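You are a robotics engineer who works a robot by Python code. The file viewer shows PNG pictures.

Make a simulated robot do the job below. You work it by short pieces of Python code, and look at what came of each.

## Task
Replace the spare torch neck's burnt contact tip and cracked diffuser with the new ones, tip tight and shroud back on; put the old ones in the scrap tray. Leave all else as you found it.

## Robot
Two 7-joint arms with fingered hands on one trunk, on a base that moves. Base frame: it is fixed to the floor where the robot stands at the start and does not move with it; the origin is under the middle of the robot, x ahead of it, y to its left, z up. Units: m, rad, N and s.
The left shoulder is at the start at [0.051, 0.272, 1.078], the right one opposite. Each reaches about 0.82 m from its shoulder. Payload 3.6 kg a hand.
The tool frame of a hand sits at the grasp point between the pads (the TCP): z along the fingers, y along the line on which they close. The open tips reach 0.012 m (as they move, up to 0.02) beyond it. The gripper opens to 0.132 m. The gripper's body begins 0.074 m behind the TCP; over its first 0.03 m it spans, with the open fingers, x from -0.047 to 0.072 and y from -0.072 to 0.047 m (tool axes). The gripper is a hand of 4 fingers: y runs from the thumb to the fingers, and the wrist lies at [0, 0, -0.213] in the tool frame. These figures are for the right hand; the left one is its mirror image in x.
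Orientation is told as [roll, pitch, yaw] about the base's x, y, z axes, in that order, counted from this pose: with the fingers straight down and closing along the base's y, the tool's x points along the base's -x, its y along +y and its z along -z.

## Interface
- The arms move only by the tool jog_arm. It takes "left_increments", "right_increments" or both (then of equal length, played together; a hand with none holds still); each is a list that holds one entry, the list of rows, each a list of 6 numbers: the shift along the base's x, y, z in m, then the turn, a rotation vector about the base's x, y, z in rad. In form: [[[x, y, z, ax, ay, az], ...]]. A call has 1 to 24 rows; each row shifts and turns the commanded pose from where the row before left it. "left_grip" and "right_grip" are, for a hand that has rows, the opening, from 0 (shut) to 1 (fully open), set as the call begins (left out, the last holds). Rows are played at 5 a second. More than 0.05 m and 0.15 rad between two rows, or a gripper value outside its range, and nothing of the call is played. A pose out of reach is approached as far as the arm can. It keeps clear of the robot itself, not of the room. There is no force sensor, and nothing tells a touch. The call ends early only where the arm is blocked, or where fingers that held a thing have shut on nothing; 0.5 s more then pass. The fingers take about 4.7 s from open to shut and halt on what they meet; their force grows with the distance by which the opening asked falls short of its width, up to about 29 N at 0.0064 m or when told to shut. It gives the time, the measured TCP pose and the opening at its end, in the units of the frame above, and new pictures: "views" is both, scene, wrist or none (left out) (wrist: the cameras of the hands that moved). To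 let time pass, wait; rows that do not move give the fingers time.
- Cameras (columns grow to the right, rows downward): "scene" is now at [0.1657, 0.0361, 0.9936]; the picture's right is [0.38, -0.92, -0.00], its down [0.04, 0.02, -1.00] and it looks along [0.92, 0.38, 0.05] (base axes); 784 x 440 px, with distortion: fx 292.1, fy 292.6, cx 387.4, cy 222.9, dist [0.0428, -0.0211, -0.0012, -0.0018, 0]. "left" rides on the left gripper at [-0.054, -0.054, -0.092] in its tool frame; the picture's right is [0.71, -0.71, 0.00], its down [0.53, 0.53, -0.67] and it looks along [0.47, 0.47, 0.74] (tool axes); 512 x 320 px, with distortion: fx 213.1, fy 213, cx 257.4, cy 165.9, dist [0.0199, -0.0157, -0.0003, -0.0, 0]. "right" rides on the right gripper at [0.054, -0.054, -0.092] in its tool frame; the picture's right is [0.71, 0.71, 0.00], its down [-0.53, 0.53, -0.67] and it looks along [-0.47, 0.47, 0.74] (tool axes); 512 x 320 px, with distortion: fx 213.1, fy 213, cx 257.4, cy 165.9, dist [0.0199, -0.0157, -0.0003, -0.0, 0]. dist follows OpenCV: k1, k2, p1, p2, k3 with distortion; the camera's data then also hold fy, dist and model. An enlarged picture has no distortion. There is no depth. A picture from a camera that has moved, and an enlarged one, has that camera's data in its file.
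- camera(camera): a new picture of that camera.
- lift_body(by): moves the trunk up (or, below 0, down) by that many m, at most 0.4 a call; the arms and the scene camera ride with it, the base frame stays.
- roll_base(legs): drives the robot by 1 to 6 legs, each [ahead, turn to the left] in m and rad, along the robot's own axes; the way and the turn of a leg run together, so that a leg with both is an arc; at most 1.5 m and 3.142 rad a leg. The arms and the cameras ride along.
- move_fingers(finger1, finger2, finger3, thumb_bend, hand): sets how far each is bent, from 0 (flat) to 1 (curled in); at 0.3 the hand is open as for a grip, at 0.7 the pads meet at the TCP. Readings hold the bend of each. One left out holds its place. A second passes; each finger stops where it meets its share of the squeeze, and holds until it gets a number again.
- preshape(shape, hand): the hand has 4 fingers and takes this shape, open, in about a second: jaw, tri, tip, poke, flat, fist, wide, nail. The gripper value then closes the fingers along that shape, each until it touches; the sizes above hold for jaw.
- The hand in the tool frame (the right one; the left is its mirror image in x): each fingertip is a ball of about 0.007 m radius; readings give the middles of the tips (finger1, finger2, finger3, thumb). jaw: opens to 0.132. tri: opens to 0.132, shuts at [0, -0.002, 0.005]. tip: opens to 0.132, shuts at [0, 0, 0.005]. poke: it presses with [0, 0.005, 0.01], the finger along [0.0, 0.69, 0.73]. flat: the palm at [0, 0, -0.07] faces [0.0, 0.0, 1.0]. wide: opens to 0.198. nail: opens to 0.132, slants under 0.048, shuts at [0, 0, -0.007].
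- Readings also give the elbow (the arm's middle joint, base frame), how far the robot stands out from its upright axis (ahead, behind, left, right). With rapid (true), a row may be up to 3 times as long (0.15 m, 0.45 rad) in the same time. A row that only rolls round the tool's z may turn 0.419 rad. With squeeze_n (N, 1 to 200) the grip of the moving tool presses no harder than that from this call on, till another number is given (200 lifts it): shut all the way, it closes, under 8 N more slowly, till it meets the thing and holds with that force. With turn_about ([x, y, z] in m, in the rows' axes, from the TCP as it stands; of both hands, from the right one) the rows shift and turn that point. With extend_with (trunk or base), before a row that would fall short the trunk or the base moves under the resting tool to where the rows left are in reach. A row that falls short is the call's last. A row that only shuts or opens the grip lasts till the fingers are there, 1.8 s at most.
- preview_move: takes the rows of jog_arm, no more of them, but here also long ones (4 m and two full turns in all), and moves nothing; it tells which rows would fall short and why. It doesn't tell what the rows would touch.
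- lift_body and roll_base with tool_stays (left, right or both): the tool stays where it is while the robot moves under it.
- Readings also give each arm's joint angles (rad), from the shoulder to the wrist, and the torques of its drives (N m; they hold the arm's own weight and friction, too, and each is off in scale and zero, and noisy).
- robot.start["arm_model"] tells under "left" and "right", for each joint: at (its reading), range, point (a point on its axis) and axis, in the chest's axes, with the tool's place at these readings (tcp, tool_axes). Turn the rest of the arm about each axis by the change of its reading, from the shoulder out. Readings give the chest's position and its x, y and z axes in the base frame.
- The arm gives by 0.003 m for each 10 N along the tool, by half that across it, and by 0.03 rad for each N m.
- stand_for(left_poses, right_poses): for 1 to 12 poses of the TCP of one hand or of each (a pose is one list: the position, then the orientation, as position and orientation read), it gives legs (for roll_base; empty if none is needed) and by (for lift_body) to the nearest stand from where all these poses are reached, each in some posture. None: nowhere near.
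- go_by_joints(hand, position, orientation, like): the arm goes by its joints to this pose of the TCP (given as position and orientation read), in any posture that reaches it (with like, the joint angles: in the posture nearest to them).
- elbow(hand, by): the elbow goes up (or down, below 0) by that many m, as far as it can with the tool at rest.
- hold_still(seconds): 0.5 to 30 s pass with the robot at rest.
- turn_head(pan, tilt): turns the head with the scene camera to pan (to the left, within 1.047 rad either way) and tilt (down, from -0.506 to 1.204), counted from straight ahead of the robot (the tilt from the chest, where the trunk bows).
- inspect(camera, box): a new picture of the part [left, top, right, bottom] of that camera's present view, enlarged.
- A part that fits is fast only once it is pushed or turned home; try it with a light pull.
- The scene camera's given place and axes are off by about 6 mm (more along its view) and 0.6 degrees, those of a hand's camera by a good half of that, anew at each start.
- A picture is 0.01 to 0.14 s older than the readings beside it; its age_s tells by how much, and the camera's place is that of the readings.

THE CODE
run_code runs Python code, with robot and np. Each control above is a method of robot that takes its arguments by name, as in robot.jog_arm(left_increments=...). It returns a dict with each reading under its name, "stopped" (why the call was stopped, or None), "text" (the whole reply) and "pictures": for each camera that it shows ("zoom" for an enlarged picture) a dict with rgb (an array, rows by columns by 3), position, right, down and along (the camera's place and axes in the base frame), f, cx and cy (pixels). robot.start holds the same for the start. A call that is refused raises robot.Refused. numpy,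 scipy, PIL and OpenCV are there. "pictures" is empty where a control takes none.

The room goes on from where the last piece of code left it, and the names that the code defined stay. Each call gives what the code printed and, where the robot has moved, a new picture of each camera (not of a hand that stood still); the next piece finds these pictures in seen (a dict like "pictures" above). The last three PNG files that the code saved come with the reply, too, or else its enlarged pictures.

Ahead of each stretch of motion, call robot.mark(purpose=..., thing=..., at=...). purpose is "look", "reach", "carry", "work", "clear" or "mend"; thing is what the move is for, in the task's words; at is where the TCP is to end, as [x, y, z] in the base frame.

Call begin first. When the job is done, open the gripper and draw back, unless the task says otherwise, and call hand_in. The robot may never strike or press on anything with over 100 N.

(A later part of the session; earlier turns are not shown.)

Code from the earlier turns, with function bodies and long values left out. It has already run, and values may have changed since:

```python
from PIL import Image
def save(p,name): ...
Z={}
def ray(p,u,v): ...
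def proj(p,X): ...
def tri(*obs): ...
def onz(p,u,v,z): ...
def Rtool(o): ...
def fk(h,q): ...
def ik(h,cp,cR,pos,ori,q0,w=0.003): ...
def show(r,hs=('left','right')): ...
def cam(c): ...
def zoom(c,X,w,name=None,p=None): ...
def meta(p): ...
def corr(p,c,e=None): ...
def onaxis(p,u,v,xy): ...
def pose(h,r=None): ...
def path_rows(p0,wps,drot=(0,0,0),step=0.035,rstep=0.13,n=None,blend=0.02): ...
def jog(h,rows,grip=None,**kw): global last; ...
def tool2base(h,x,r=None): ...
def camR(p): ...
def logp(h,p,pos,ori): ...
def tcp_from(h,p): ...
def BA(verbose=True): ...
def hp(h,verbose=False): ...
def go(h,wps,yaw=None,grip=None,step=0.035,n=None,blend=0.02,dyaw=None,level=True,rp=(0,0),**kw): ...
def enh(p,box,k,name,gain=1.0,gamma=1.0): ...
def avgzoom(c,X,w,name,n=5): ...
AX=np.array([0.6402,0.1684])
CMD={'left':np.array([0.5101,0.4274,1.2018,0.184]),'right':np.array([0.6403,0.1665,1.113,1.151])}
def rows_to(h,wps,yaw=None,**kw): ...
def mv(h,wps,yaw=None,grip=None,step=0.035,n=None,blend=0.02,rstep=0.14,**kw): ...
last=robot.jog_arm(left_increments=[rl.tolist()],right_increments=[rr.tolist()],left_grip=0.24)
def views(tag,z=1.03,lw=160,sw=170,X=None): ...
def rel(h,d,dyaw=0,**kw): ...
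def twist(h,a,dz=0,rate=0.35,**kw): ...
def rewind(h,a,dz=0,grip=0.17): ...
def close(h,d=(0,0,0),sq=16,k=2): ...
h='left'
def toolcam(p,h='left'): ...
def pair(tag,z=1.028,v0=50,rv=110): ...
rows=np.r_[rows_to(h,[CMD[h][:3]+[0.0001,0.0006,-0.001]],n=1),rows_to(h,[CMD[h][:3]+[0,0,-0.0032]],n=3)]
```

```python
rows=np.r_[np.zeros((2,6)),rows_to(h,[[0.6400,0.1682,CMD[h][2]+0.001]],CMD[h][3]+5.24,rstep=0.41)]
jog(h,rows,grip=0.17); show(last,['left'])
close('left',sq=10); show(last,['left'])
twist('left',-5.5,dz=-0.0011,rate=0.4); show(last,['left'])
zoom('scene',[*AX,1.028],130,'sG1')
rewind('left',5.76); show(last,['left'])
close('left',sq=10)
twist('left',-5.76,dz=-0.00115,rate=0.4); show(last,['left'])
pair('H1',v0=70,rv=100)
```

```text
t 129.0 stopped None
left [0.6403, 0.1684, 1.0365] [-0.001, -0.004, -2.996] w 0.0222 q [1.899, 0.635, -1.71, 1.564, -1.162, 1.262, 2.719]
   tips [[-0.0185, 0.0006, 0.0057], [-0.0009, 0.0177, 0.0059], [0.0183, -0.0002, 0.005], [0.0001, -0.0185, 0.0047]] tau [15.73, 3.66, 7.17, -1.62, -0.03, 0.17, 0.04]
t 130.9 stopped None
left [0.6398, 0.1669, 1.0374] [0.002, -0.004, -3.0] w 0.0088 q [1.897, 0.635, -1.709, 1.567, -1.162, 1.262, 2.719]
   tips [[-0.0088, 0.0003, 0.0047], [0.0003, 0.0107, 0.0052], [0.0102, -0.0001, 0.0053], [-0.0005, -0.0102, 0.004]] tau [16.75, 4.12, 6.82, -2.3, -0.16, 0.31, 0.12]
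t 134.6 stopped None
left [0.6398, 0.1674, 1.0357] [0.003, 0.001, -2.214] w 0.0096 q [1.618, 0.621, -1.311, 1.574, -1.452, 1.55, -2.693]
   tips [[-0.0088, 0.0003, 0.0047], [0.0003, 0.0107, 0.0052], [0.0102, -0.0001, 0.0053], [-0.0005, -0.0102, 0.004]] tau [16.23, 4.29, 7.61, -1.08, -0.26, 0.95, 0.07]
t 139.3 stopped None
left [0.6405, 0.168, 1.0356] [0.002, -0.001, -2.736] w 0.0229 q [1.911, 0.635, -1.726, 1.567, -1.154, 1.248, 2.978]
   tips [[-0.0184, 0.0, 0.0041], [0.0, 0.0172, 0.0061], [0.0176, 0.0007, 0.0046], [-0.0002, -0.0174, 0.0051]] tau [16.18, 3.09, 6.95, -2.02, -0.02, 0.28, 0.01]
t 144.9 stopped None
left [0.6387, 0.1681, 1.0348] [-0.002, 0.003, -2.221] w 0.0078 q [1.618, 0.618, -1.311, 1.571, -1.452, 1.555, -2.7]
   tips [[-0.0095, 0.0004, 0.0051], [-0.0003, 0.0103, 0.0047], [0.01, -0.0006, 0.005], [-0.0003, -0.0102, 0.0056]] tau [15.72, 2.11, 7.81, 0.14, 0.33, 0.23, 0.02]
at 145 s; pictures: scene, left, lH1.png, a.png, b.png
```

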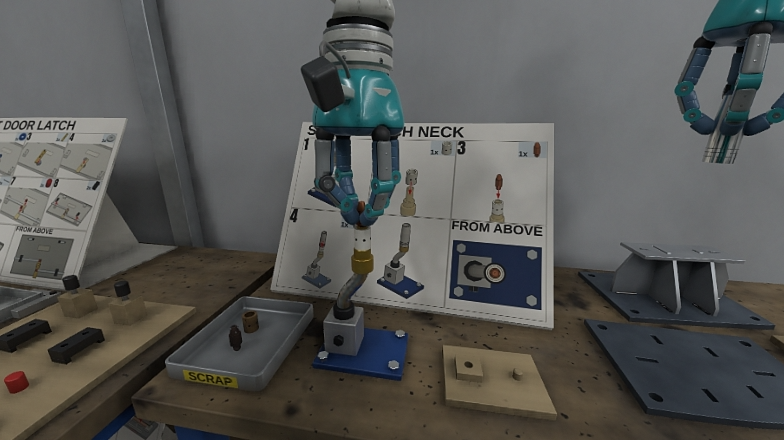

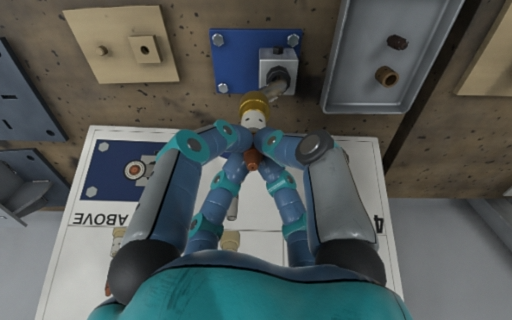

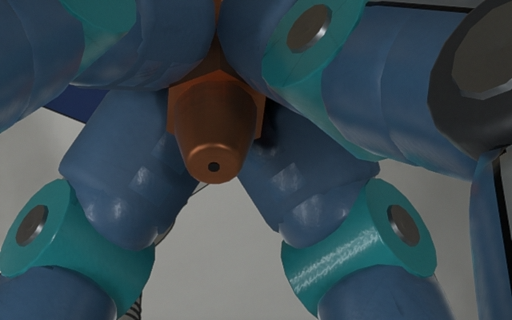

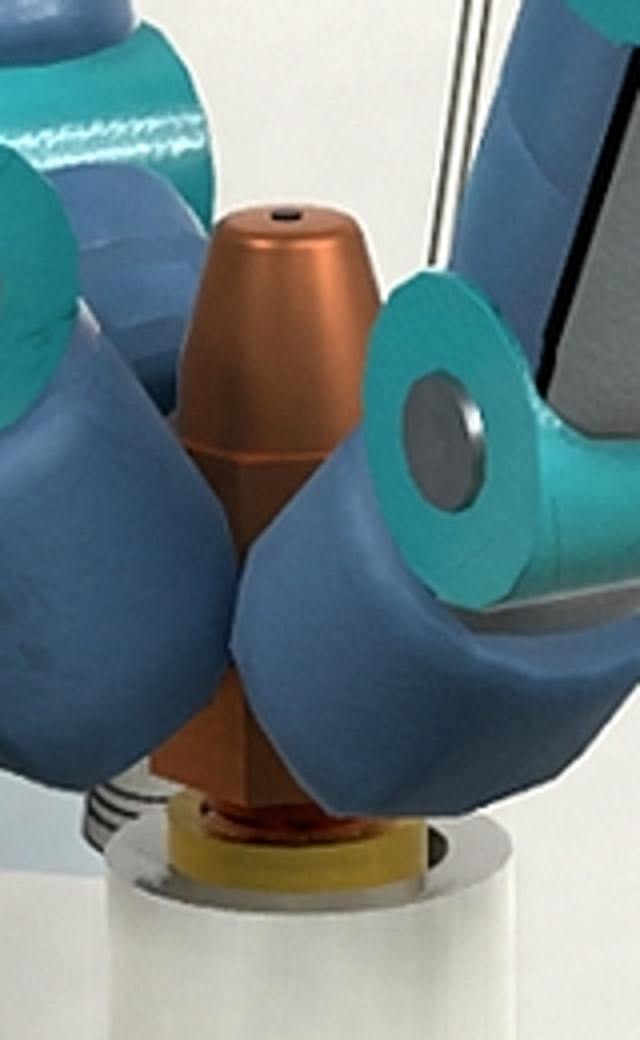

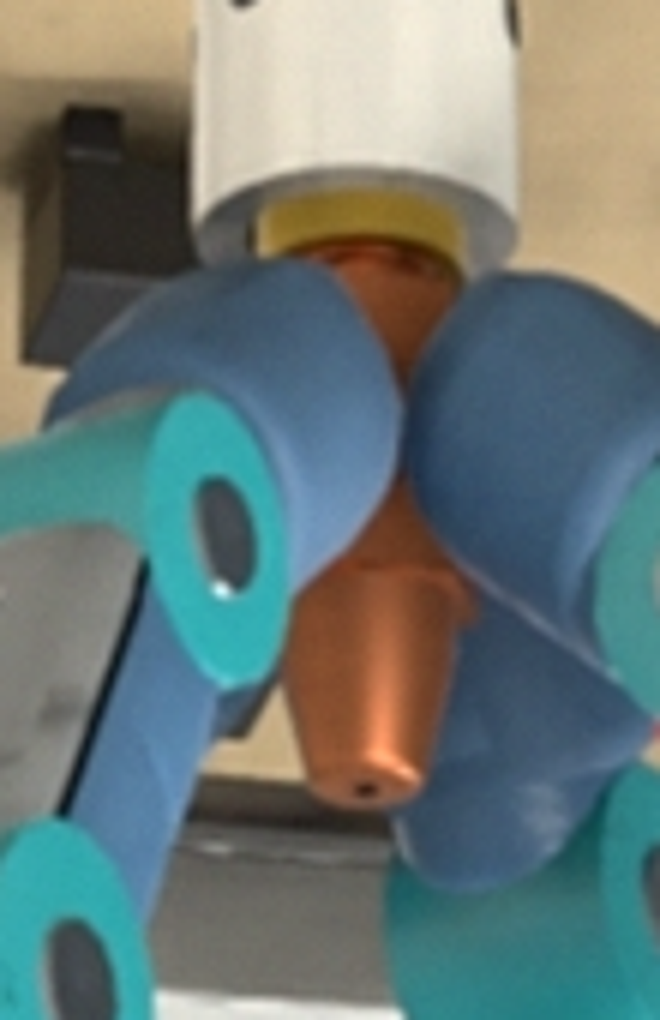

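```python
rewind('left',5.76); show(last,['left'])
close('left',sq=10)
twist('left',-5.76,dz=-0.00115,rate=0.4); show(last,['left'])
rewind('left',5.24,dz=0.0005); show(last,['left']); print(CMD)
pair('I1',v0=70,rv=100)
```

```text
t 149.8 stopped None
left [0.641, 0.1685, 1.0332] [-0.001, -0.002, -2.733] w 0.0223 q [1.911, 0.634, -1.733, 1.569, -1.152, 1.243, 2.981]
   tips [[-0.0177, -0.0003, 0.0049], [0.0005, 0.0174, 0.0052], [0.018, -0.0009, 0.0052], [-0.0005, -0.0189, 0.0054]] tau [15.59, 3.94, 6.83, -1.56, -0.03, 0.03, 0.11]
t 155.4 stopped None
left [0.6402, 0.1678, 1.0344] [0.001, 0.005, -2.217] w 0.0068 q [1.611, 0.616, -1.311, 1.571, -1.461, 1.553, -2.695]
   tips [[-0.0097, 0.0005, 0.0047], [0.0001, 0.0105, 0.0054], [0.0092, 0.0002, 0.0053], [0.0, -0.0088, 0.0045]] tau [17.37, 2.42, 9.04, -0.44, -0.03, -0.7, 0.03]
t 160.1 stopped None
left [0.6394, 0.1678, 1.0316] [-0.003, -0.001, 3.027] w 0.0215 q [1.847, 0.642, -1.646, 1.574, -1.223, 1.302, 2.487]
   tips [[-0.0175, 0.0005, 0.0048], [-0.0003, 0.0189, 0.0053], [0.0183, -0.0001, 0.0063], [0.0004, -0.0184, 0.0057]] tau [16.7, 2.93, 7.02, -1.88, -0.02, 0.26, 0.12]
{'left': array([0.64  , 0.1682, 1.0348, 3.027 ]), 'right': array([ 0.772, -0.177,  1.125,  1.151])}
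at 160 s; pictures: scene, left, lI1.png, a.png, b.png
```

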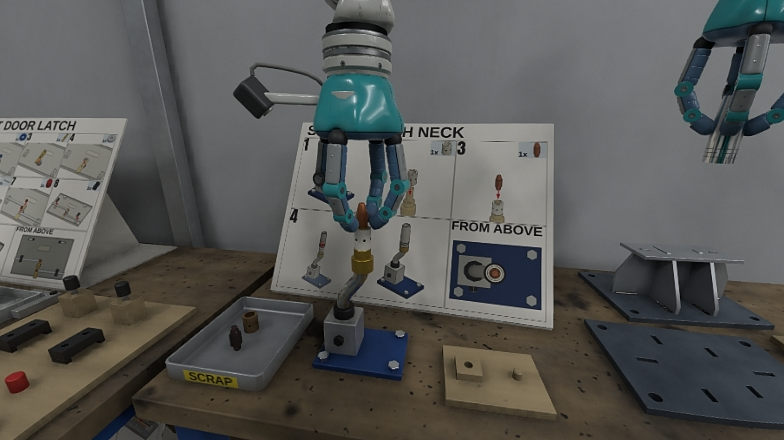

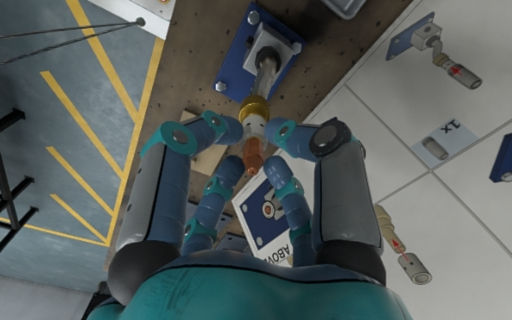

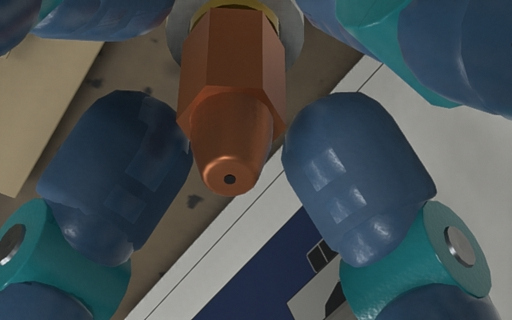

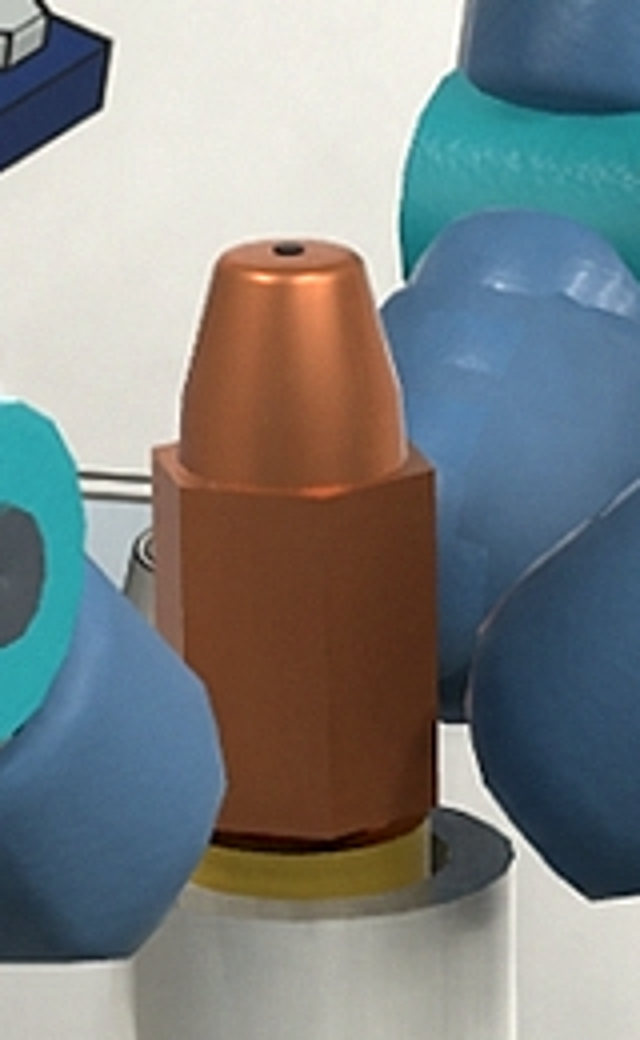

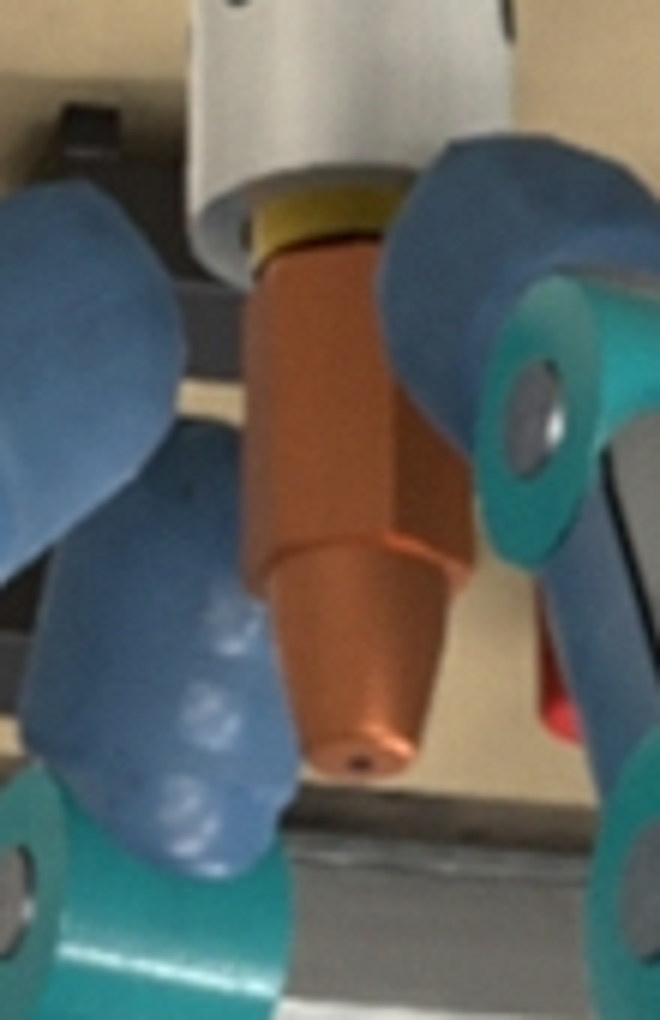

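```python
close('left',(-0.0003,0.0007,0.0013),sq=20,k=4); show(last,['left'])
def tipcam(tag):
    z=robot.inspect(camera='left',box=[213,130,293,180])['pictures']['zoom']; Z[tag]=z; return z['rgb']
a=tipcam('t0')
twist('left',-3.41,dz=-0.0012,rate=0.3); show(last,['left'])
b=tipcam('t1')
pair('J1',v0=70,rv=100); Image.fromarray(np.clip(np.hstack([a,b])*1.8,0,255).astype('uint8')).save('c.png')
```

```text
t 162.3 stopped None
left [0.6394, 0.1687, 1.0328] [-0.003, -0.001, 3.027] w 0.0054 q [1.847, 0.644, -1.644, 1.574, -1.222, 1.306, 2.485]
   tips [[-0.0091, 0.0001, 0.0054], [-0.0004, 0.0109, 0.0047], [0.0102, -0.0003, 0.0054], [-0.0003, -0.0083, 0.0053]] tau [18.45, 4.22, 8.65, -1.98, -0.07, 0.05, 0.01]
t 165.4 stopped None
left [0.639, 0.1651, 1.0326] [-0.004, 0.002, -0.393] w 0.0054 q [1.669, 0.627, -1.393, 1.571, -1.398, 1.485, -0.88]
   tips [[-0.0091, 0.0001, 0.0054], [-0.0004, 0.0109, 0.0047], [0.0096, -0.0008, 0.0051], [-0.0003, -0.0083, 0.0053]] tau [18.02, 5.21, 8.19, -1.31, -0.24, 1.62, -0.02]
at 165 s; pictures: scene, left, a.png, b.png, c.png
```

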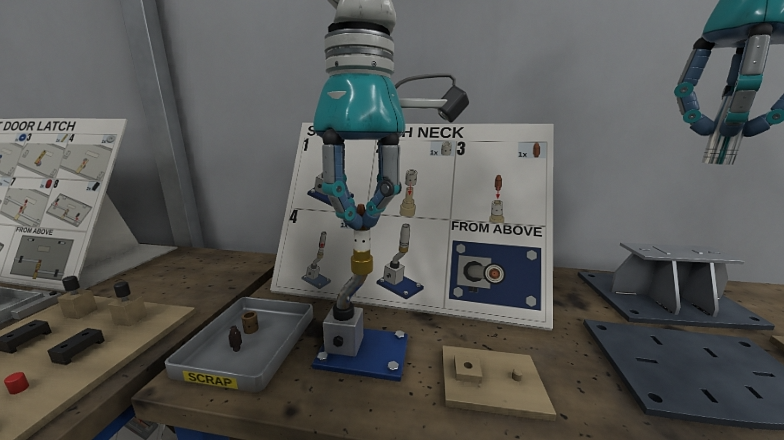

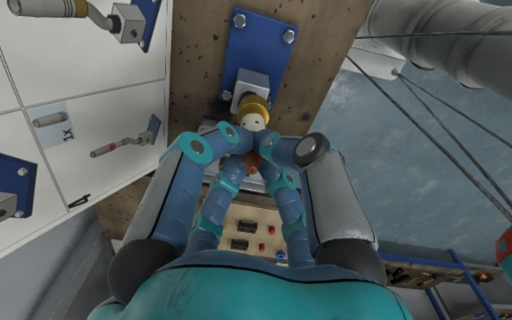

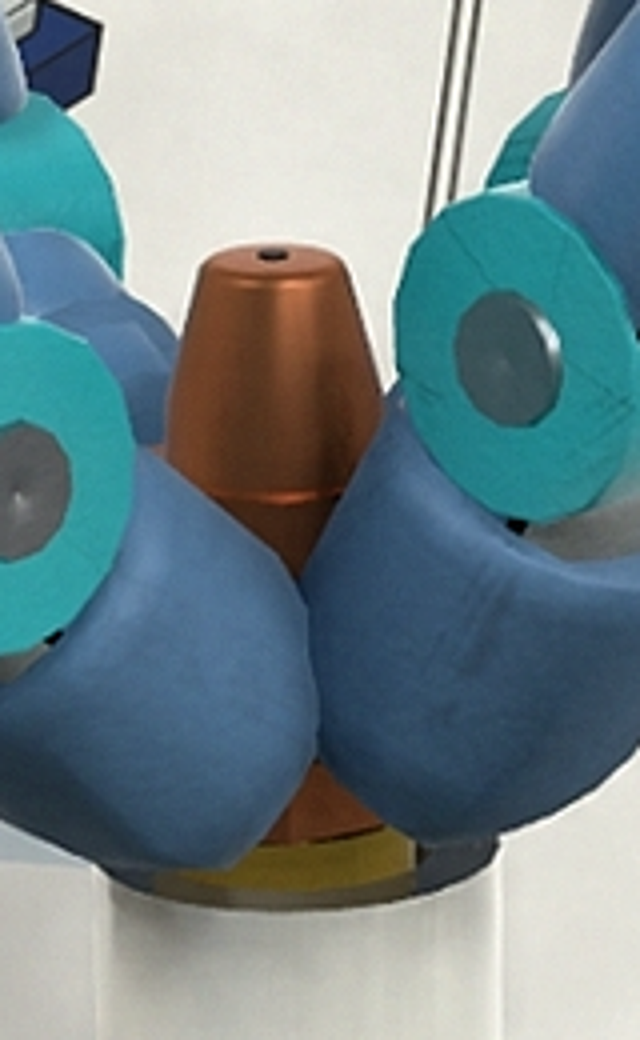

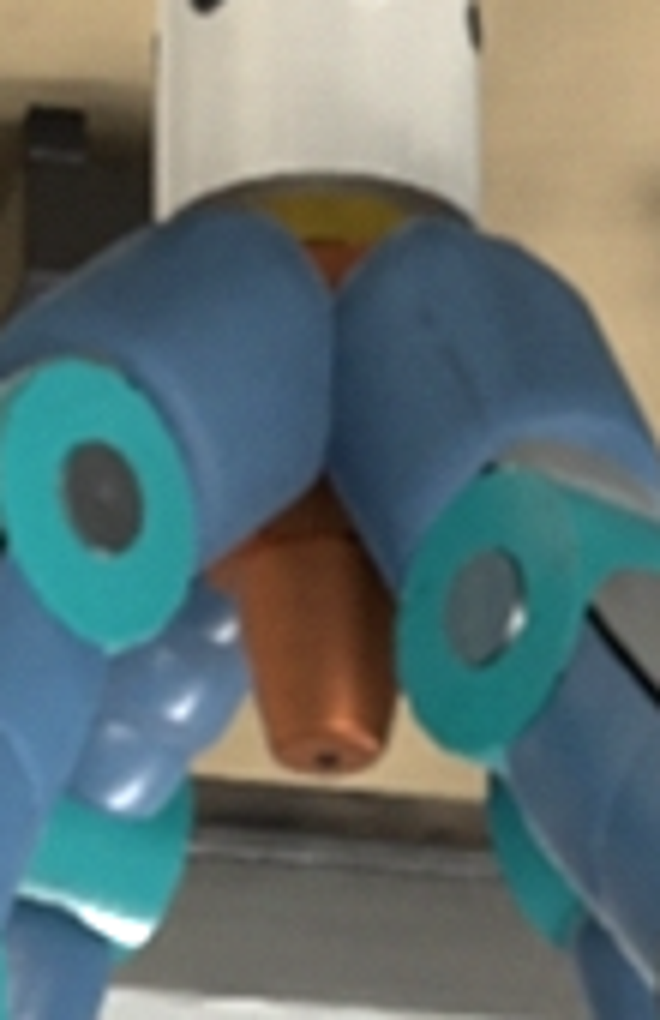

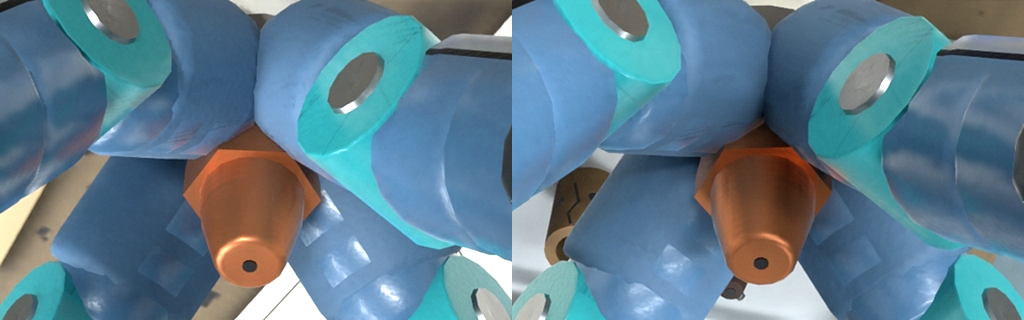

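```python
twist('left',-0.45,dz=-0.0005,rate=0.12); show(last,['left'])
c_=tipcam('t2')
pair('K1',v0=70,rv=100); Image.fromarray(np.clip(np.hstack([b,c_])*1.8,0,255).astype('uint8')).save('c.png')
```

```text
t 167.1 stopped None
left [0.6371, 0.1645, 1.0324] [-0.008, 0.0, -0.838] w 0.0051 q [1.649, 0.623, -1.367, 1.571, -1.414, 1.506, -1.321]
   tips [[-0.0091, 0.0001, 0.0054], [-0.0002, 0.012, 0.0051], [0.0096, -0.0008, 0.0051], [0.0002, -0.0076, 0.0034]] tau [18.19, 5.47, 8.75, -2.54, -0.91, 0.24, -0.14]
at 167 s; pictures: scene, left, a.png, b.png, c.png
```

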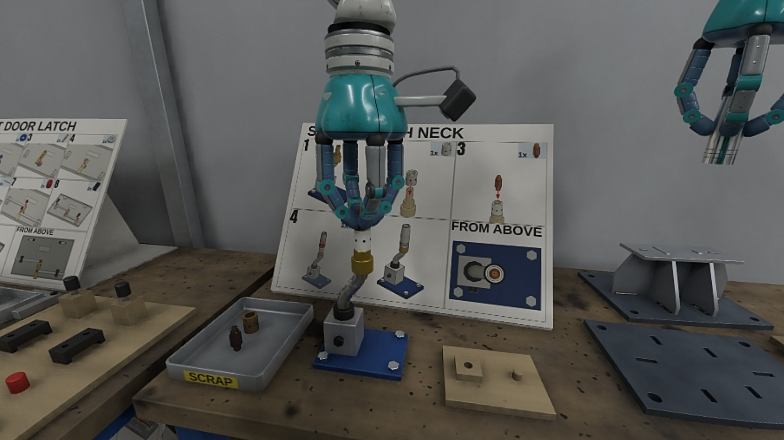

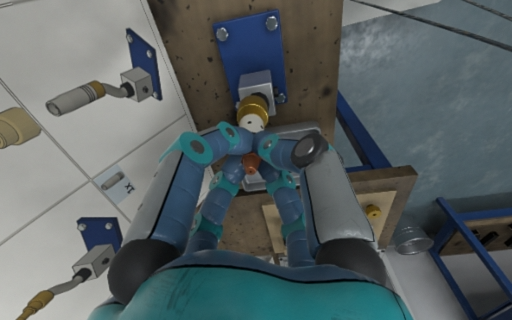

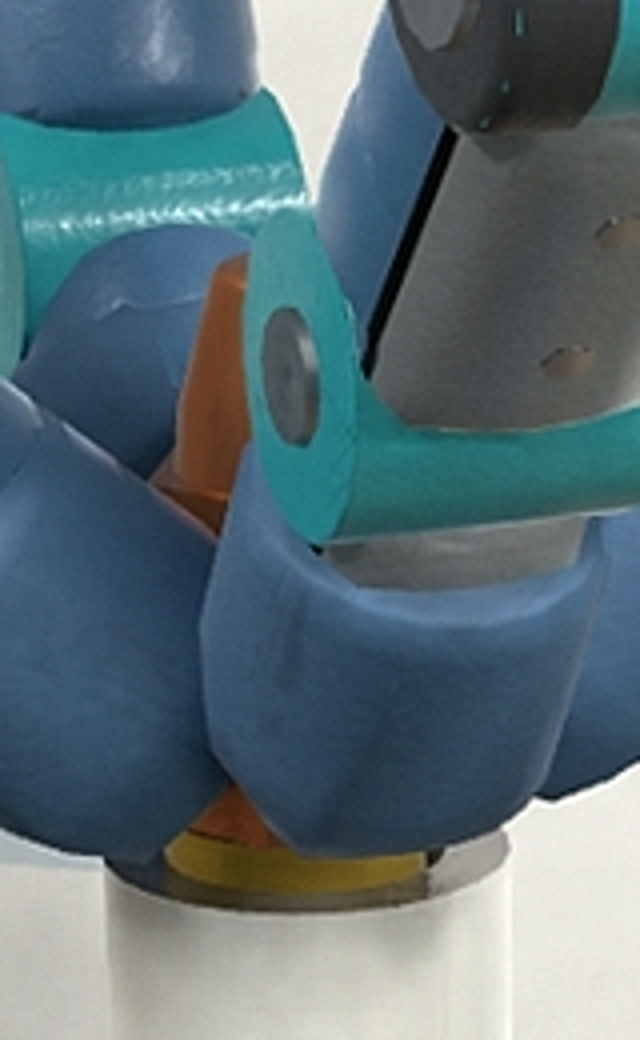

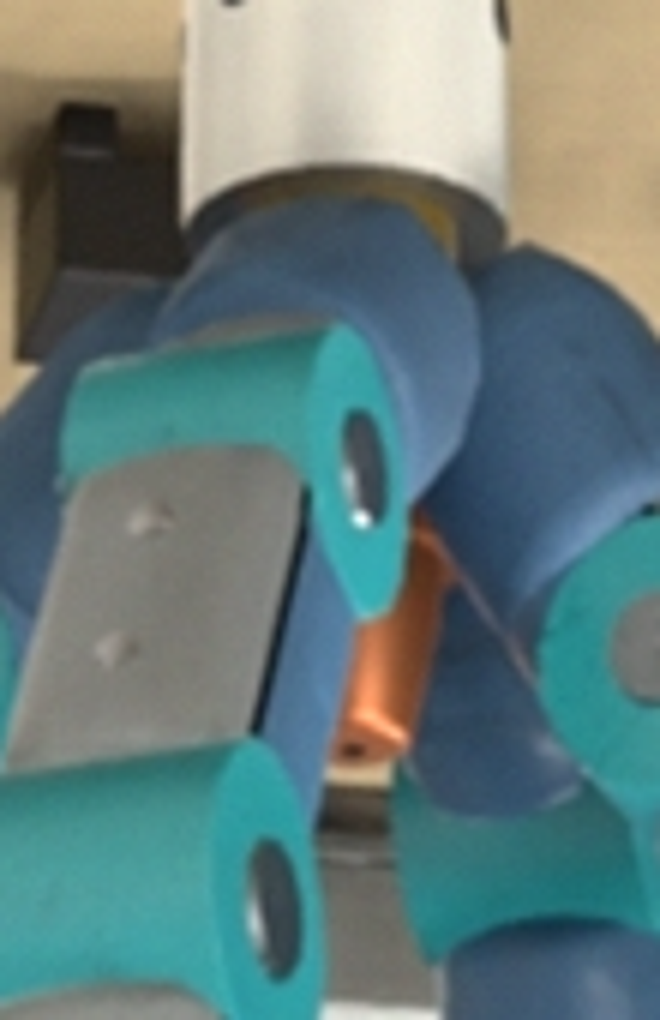

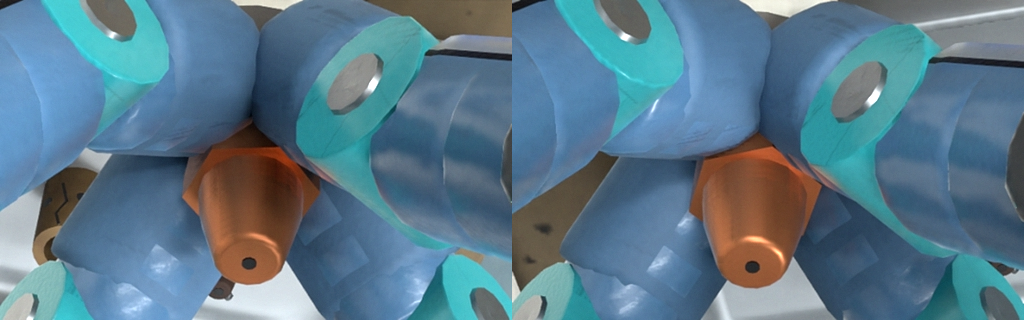

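```python
twist('left',-0.3,dz=0,rate=0.1); show(last,['left'])
d_=tipcam('t3')
ims=[]
for n in ('t1','t2','t3'):
    enh(Z[n],[160,120,340,300],3,'t.png',gain=2); ims.append(np.array(Image.open('t.png')))
Image.fromarray(np.hstack(ims)).save('t.png')
```

```text
t 168.6 stopped None
left [0.6368, 0.1657, 1.0332] [-0.006, 0.001, -1.131] w 0.0052 q [1.637, 0.623, -1.351, 1.573, -1.424, 1.522, -1.613]
   tips [[-0.0091, 0.0001, 0.0054], [-0.0002, 0.012, 0.0051], [0.0096, -0.0008, 0.0051], [-0.0003, -0.0054, 0.0042]] tau [18.37, 4.8, 9.11, -2.4, -1.04, -0.41, -0.4]
at 169 s; pictures: scene, left, t.png
```

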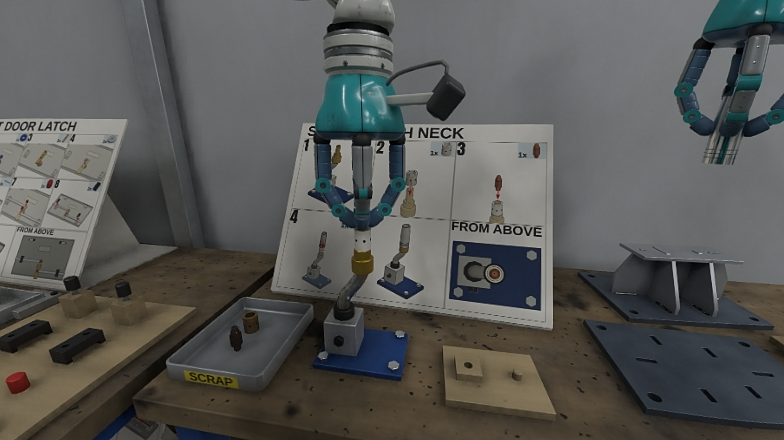

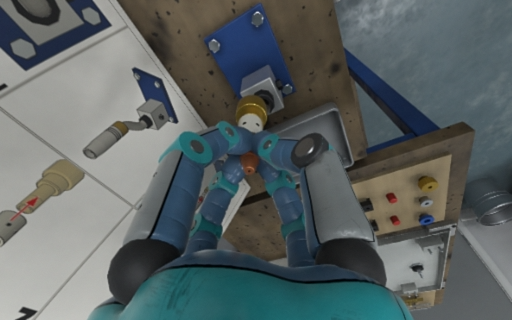

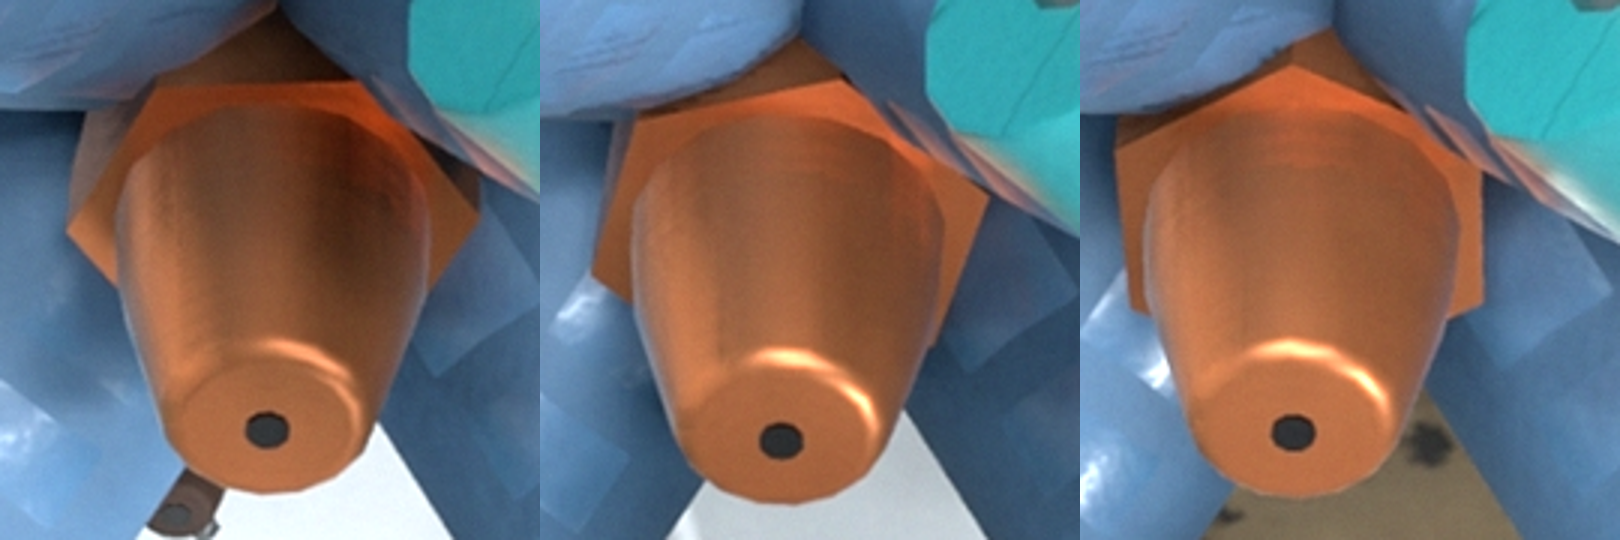

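```python
robot.mark(purpose='clear',thing='new contact tip',at=[0.51,0.43,1.2])
jog('left',np.zeros((1,6)),grip=0.22); show(last,['left'])
c=CMD['left'].copy()
rl=rows_to('left',[[c[0],c[1],1.11],[0.51,0.43,1.2]],n=14,blend=0.04)
rr=np.r_[np.zeros((2,6)),rows_to('right',[[0.6408,0.1675,1.125],[0.6408,0.1675,1.098]],n=14,blend=0.03)]
rl=np.r_[rl,np.zeros((2,6))]
robot.mark(purpose='carry',thing='shroud',at=[0.641,0.168,1.025])
last=robot.jog_arm(left_increments=[rl.tolist()],right_increments=[rr.tolist()],left_grip=1.0); show(last)
hp('right',1)
zoom('scene',[*AX,1.015],130,'sL1'); zoom('scene',[*AX,1.07],220,'sL2'); zoom('right',[*AX,1.07],220,'rL2');
```

```text
t 170.1 stopped None
left [0.6397, 0.1686, 1.0315] [-0.001, 0.001, -1.134] w 0.0291 q [1.639, 0.623, -1.351, 1.567, -1.428, 1.522, -1.623]
   tips [[-0.0205, -0.0005, 0.0054], [-0.0001, 0.0207, 0.0051], [0.0211, -0.0002, 0.0046], [-0.0003, -0.021, 0.0049]] tau [16.05, 3.38, 7.59, -0.55, -0.05, 0.08, 0.14]
t 174.0 stopped None
left [0.5104, 0.4289, 1.1985] [-0.001, 0.001, -1.134] w 0.1312 q [1.679, 1.506, -1.126, 1.892, -1.124, 1.848, -2.053]
   tips [[-0.0732, -0.0005, 0.0055], [-0.0003, 0.0734, 0.0049], [0.0729, 0.0001, 0.0054], [0.0005, -0.0725, 0.0055]] tau [10.8, 1.31, 6.65, -1.7, -0.07, 0.07, 0.09]
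right [0.6412, 0.1692, 1.0968] [0.007, -0.009, 1.151] w 0.02 q [1.929, 0.216, -1.436, 1.035, -1.206, 1.541, 1.799]
   tips [[0.015, 0.0, 0.0046], [-0.0004, 0.0156, 0.0037], [-0.0142, 0.0, 0.0043], [0.0006, -0.0123, 0.0041]] tau [15.13, 6.11, 5.34, -0.45, -0.14, -0.01, 0.07]
right tcp [0.6425 0.1679 1.0965] [ 0.0062 -0.0054  1.1507]
at 174 s; pictures: scene, right, left, sL1.png, sL2.png, rL2.png
```

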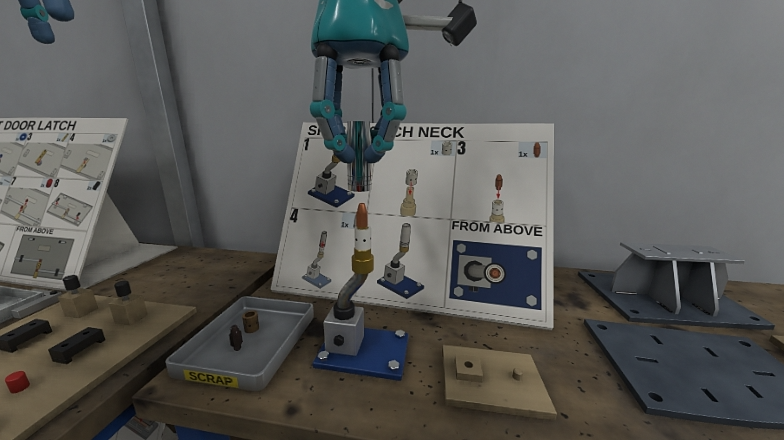

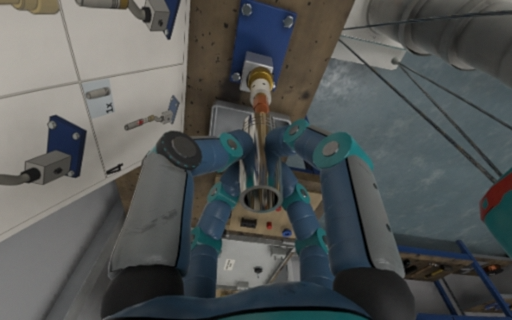

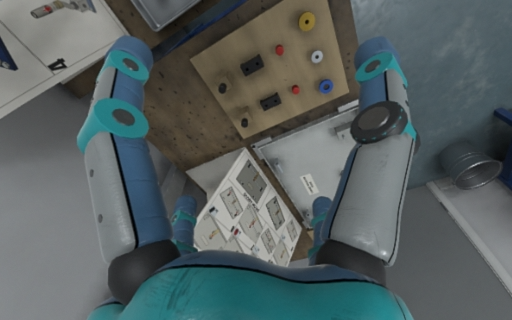

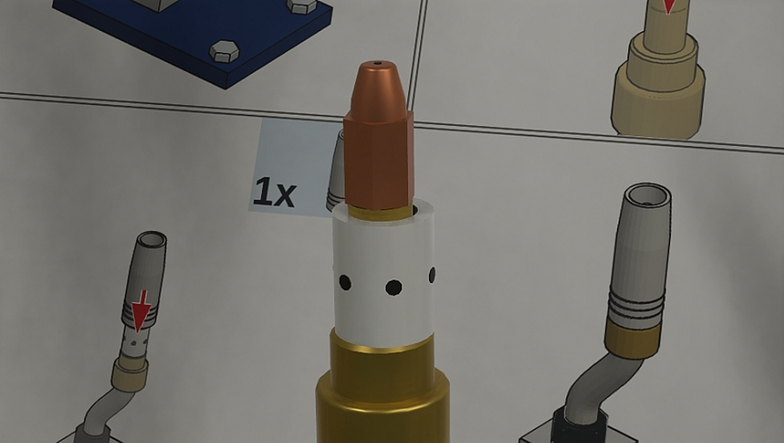

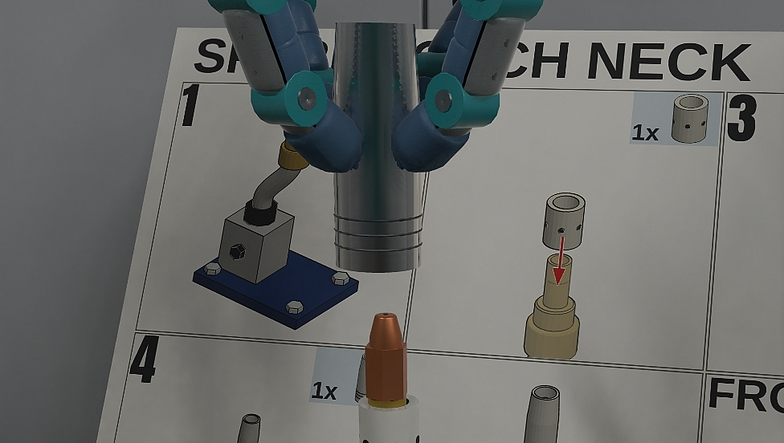

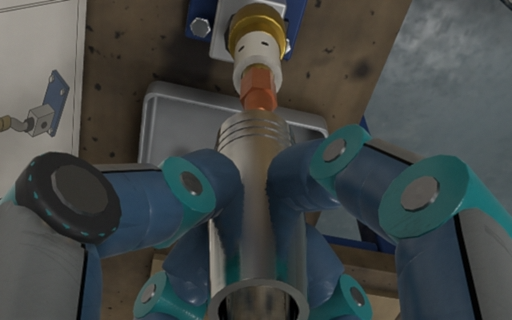

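```python
p=corr(Z['sL2'],'scene')
for nm,(u,v) in dict(top=(375.5,23),bot=(378.5,266),tip=(385.5,315)).items(): print(nm,onaxis(p,u,v,AX))
z=robot.inspect(camera='right',box=[135,60,391,220])['pictures']['zoom']; Z['rL3']=z; enh(z,[190,0,320,320],4,'a.png',gain=1.6); meta(z)
```

```text
top [0.6395 0.1701 1.1231]
bot [0.6393 0.1704 1.0582]
tip [0.64   0.1688 1.0439]
{'position': array([0.6704, 0.0943, 1.189 ]), 'right': array([-0.9342, -0.3568, -0.    ]), 'down': array([-0.2633,  0.6896,  0.6746]), 'along': array([-0.2407,  0.6302, -0.7382]), 'f': 427.3, 'cx': 244.8, 'cy': 211.4, 'age_s': 0.047}
at 174 s; pictures: a.png
```

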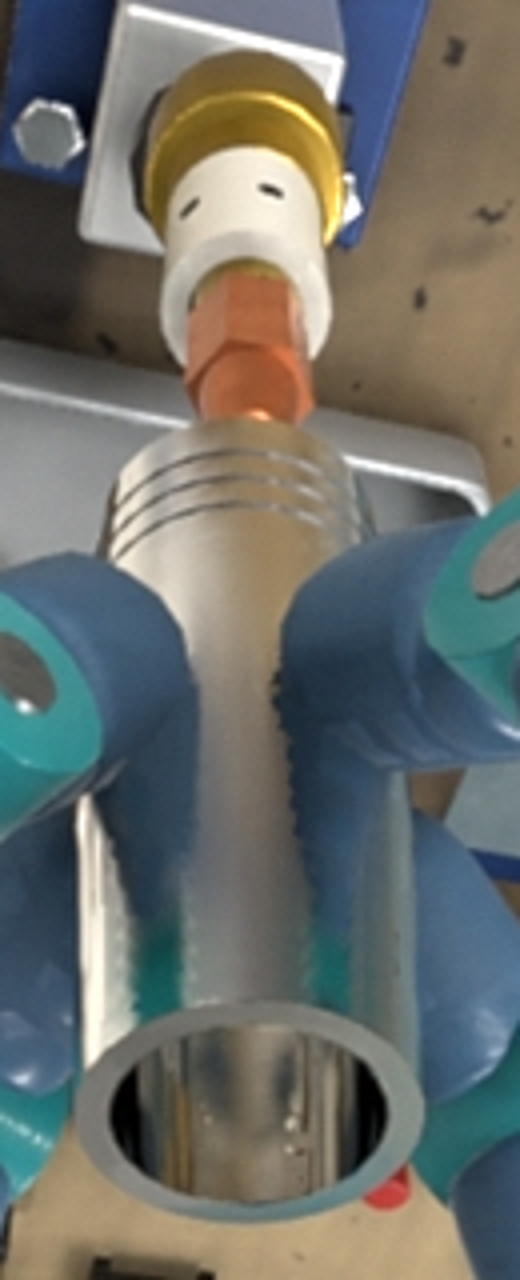

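```python
c=CMD['right'].copy()
mv('right',[c[:3]+[-0.0005,-0.0015,-0.01],c[:3]+[-0.0005,-0.0015,-0.036]],step=0.01); show(last,['right'])
def shview(tag,zc=1.04):
    z=robot.inspect(camera='right',box=[135,60,391,220])['pictures']['zoom']; Z['r'+tag]=z; 
    zoom('scene',[*AX,zc],220,'s'+tag); enh(z,[190,0,320,320],4,'a.png',gain=1.6); zoom('scene',[*AX,1.005],130,'s'+tag+'b')
shview('M1')
```

```text
t 175.5 stopped None
right [0.643, 0.1649, 1.0614] [0.007, -0.009, 1.151] w 0.02 q [1.876, 0.22, -1.468, 1.091, -1.239, 1.48, 1.824]
   tips [[0.015, 0.0, 0.0046], [-0.0004, 0.0156, 0.0037], [-0.0142, 0.0, 0.0043], [0.0006, -0.0123, 0.0041]] tau [16.08, 5.75, 5.21, -0.49, -0.15, -0.07, 0.05]
at 175 s; pictures: scene, right, sM1.png, a.png, sM1b.png
```

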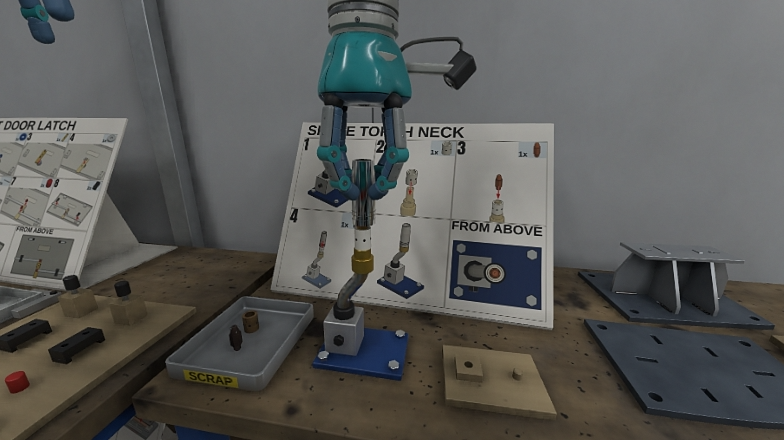

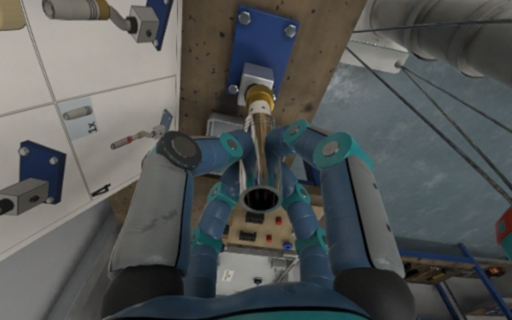

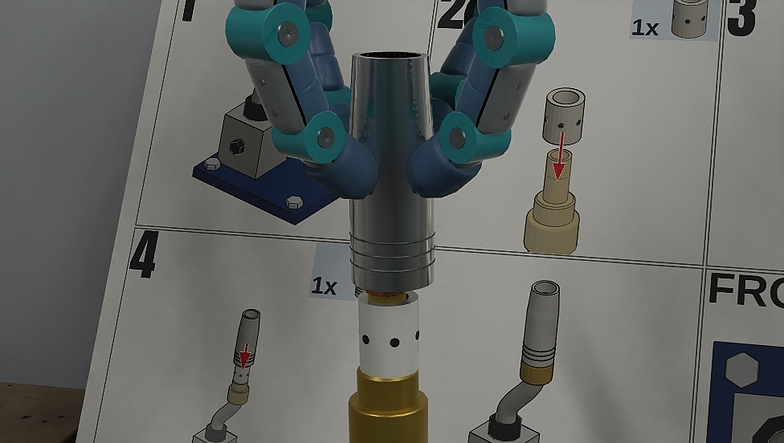

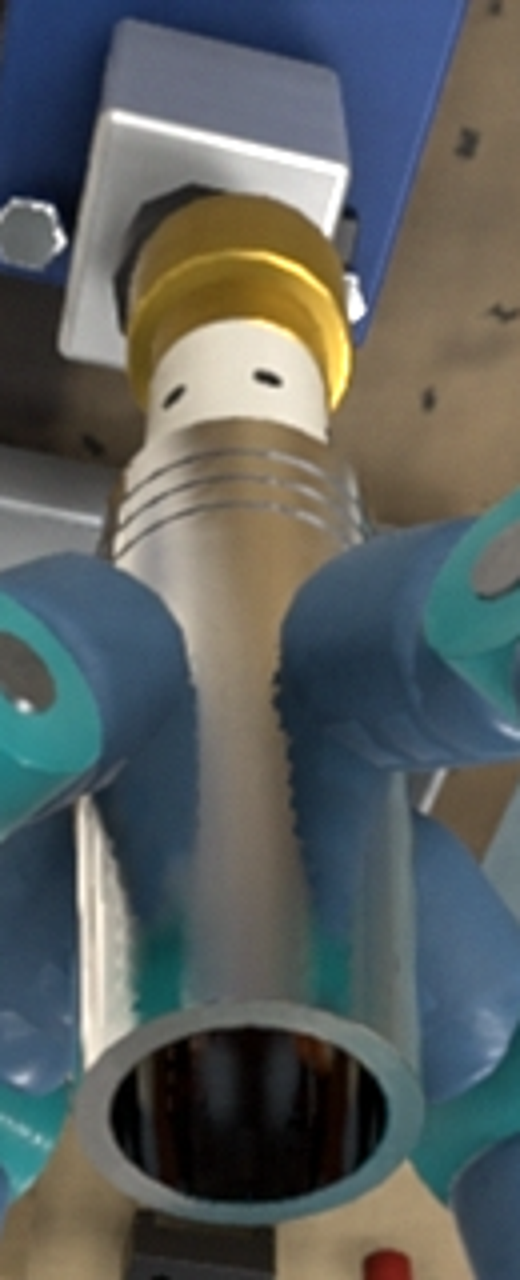

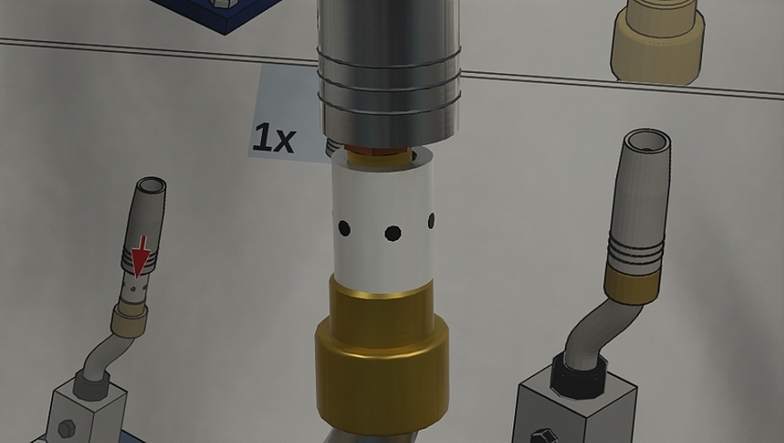

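```python
rel('right',[-0.0007,0.0013,-0.0035],n=2); show(last,['right'])
shview('N1')
```

```text
t 176.4 stopped None
right [0.6423, 0.1668, 1.0568] [0.007, -0.009, 1.151] w 0.02 q [1.871, 0.209, -1.471, 1.079, -1.243, 1.475, 1.82]
   tips [[0.015, 0.0, 0.0046], [-0.0004, 0.0156, 0.0037], [-0.0142, 0.0, 0.0043], [0.0006, -0.0123, 0.0041]] tau [15.24, 5.87, 5.42, 0.01, -0.1, -0.05, 0.08]
at 176 s; pictures: scene, right, sN1.png, a.png, sN1b.png
```

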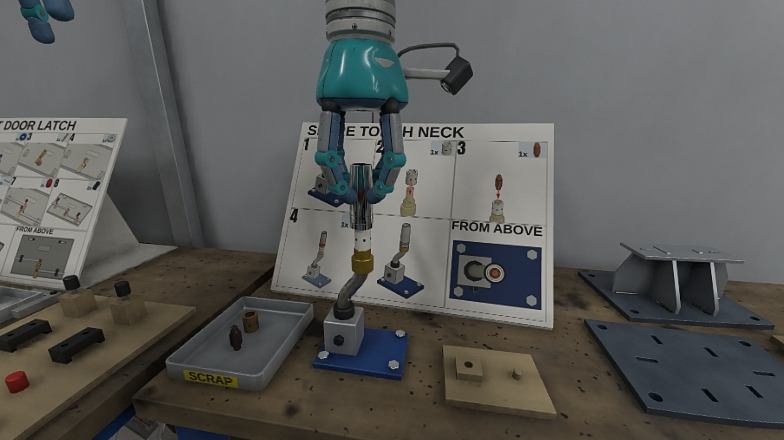

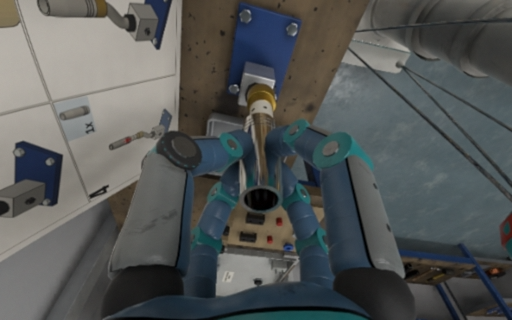

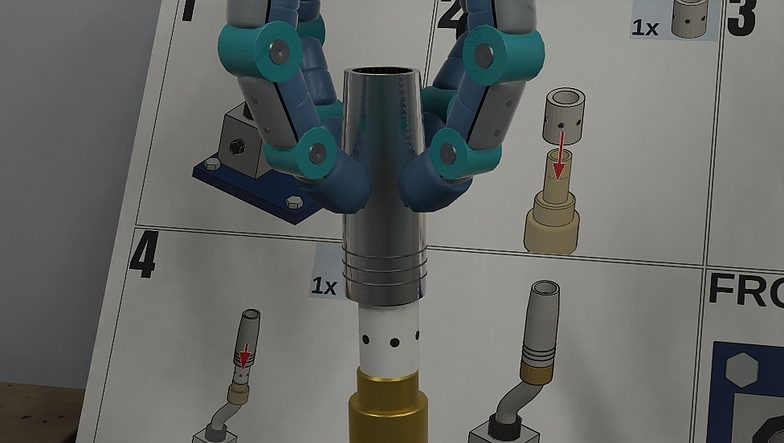

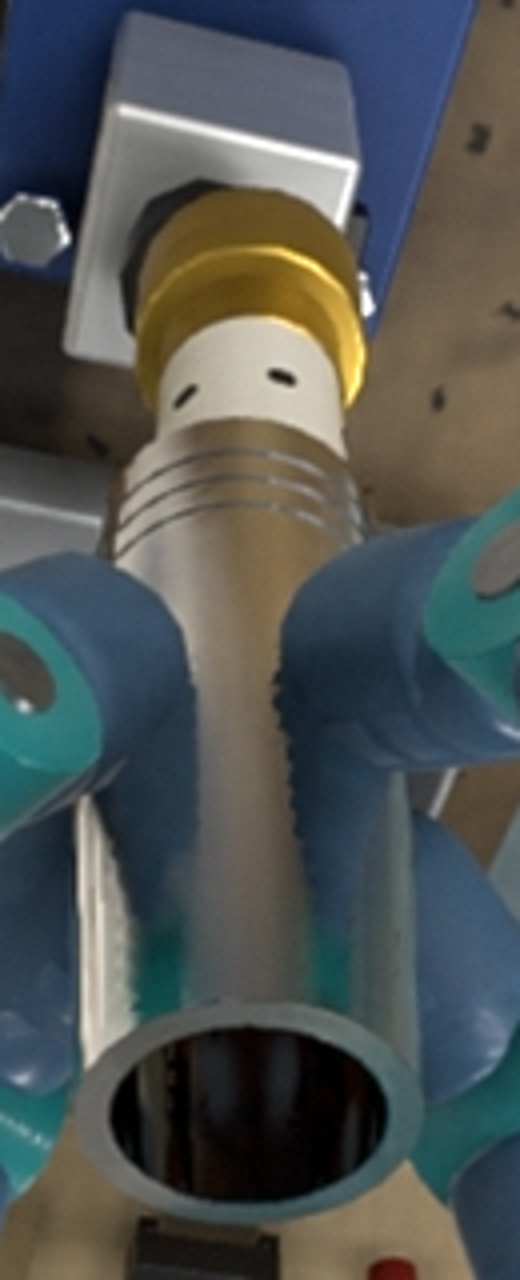

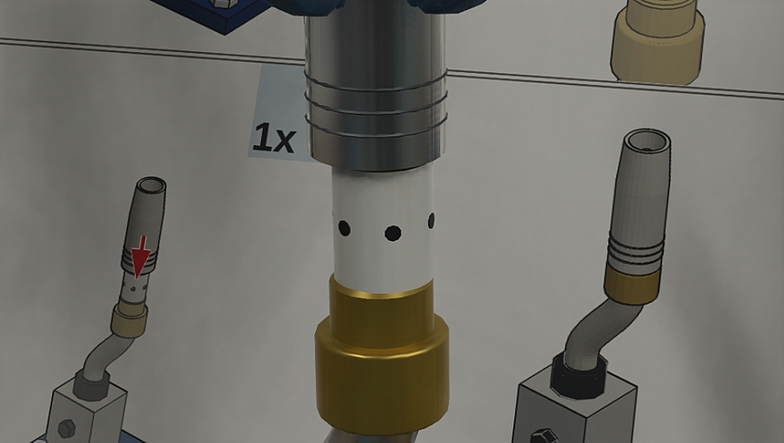

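```python
rel('right',[-0.0006,-0.0005,-0.0003],n=1); show(last,['right'])
shview('O1')
```

```text
t 177.1 stopped None
right [0.6412, 0.167, 1.0564] [0.007, -0.009, 1.151] w 0.02 q [1.869, 0.213, -1.471, 1.087, -1.244, 1.471, 1.826]
   tips [[0.015, 0.0, 0.0046], [-0.0004, 0.0156, 0.0037], [-0.0142, 0.0, 0.0043], [0.0006, -0.0123, 0.0041]] tau [15.36, 5.45, 5.35, -0.7, -0.13, -0.06, 0.05]
at 177 s; pictures: scene, sO1.png, a.png, sO1b.png
```

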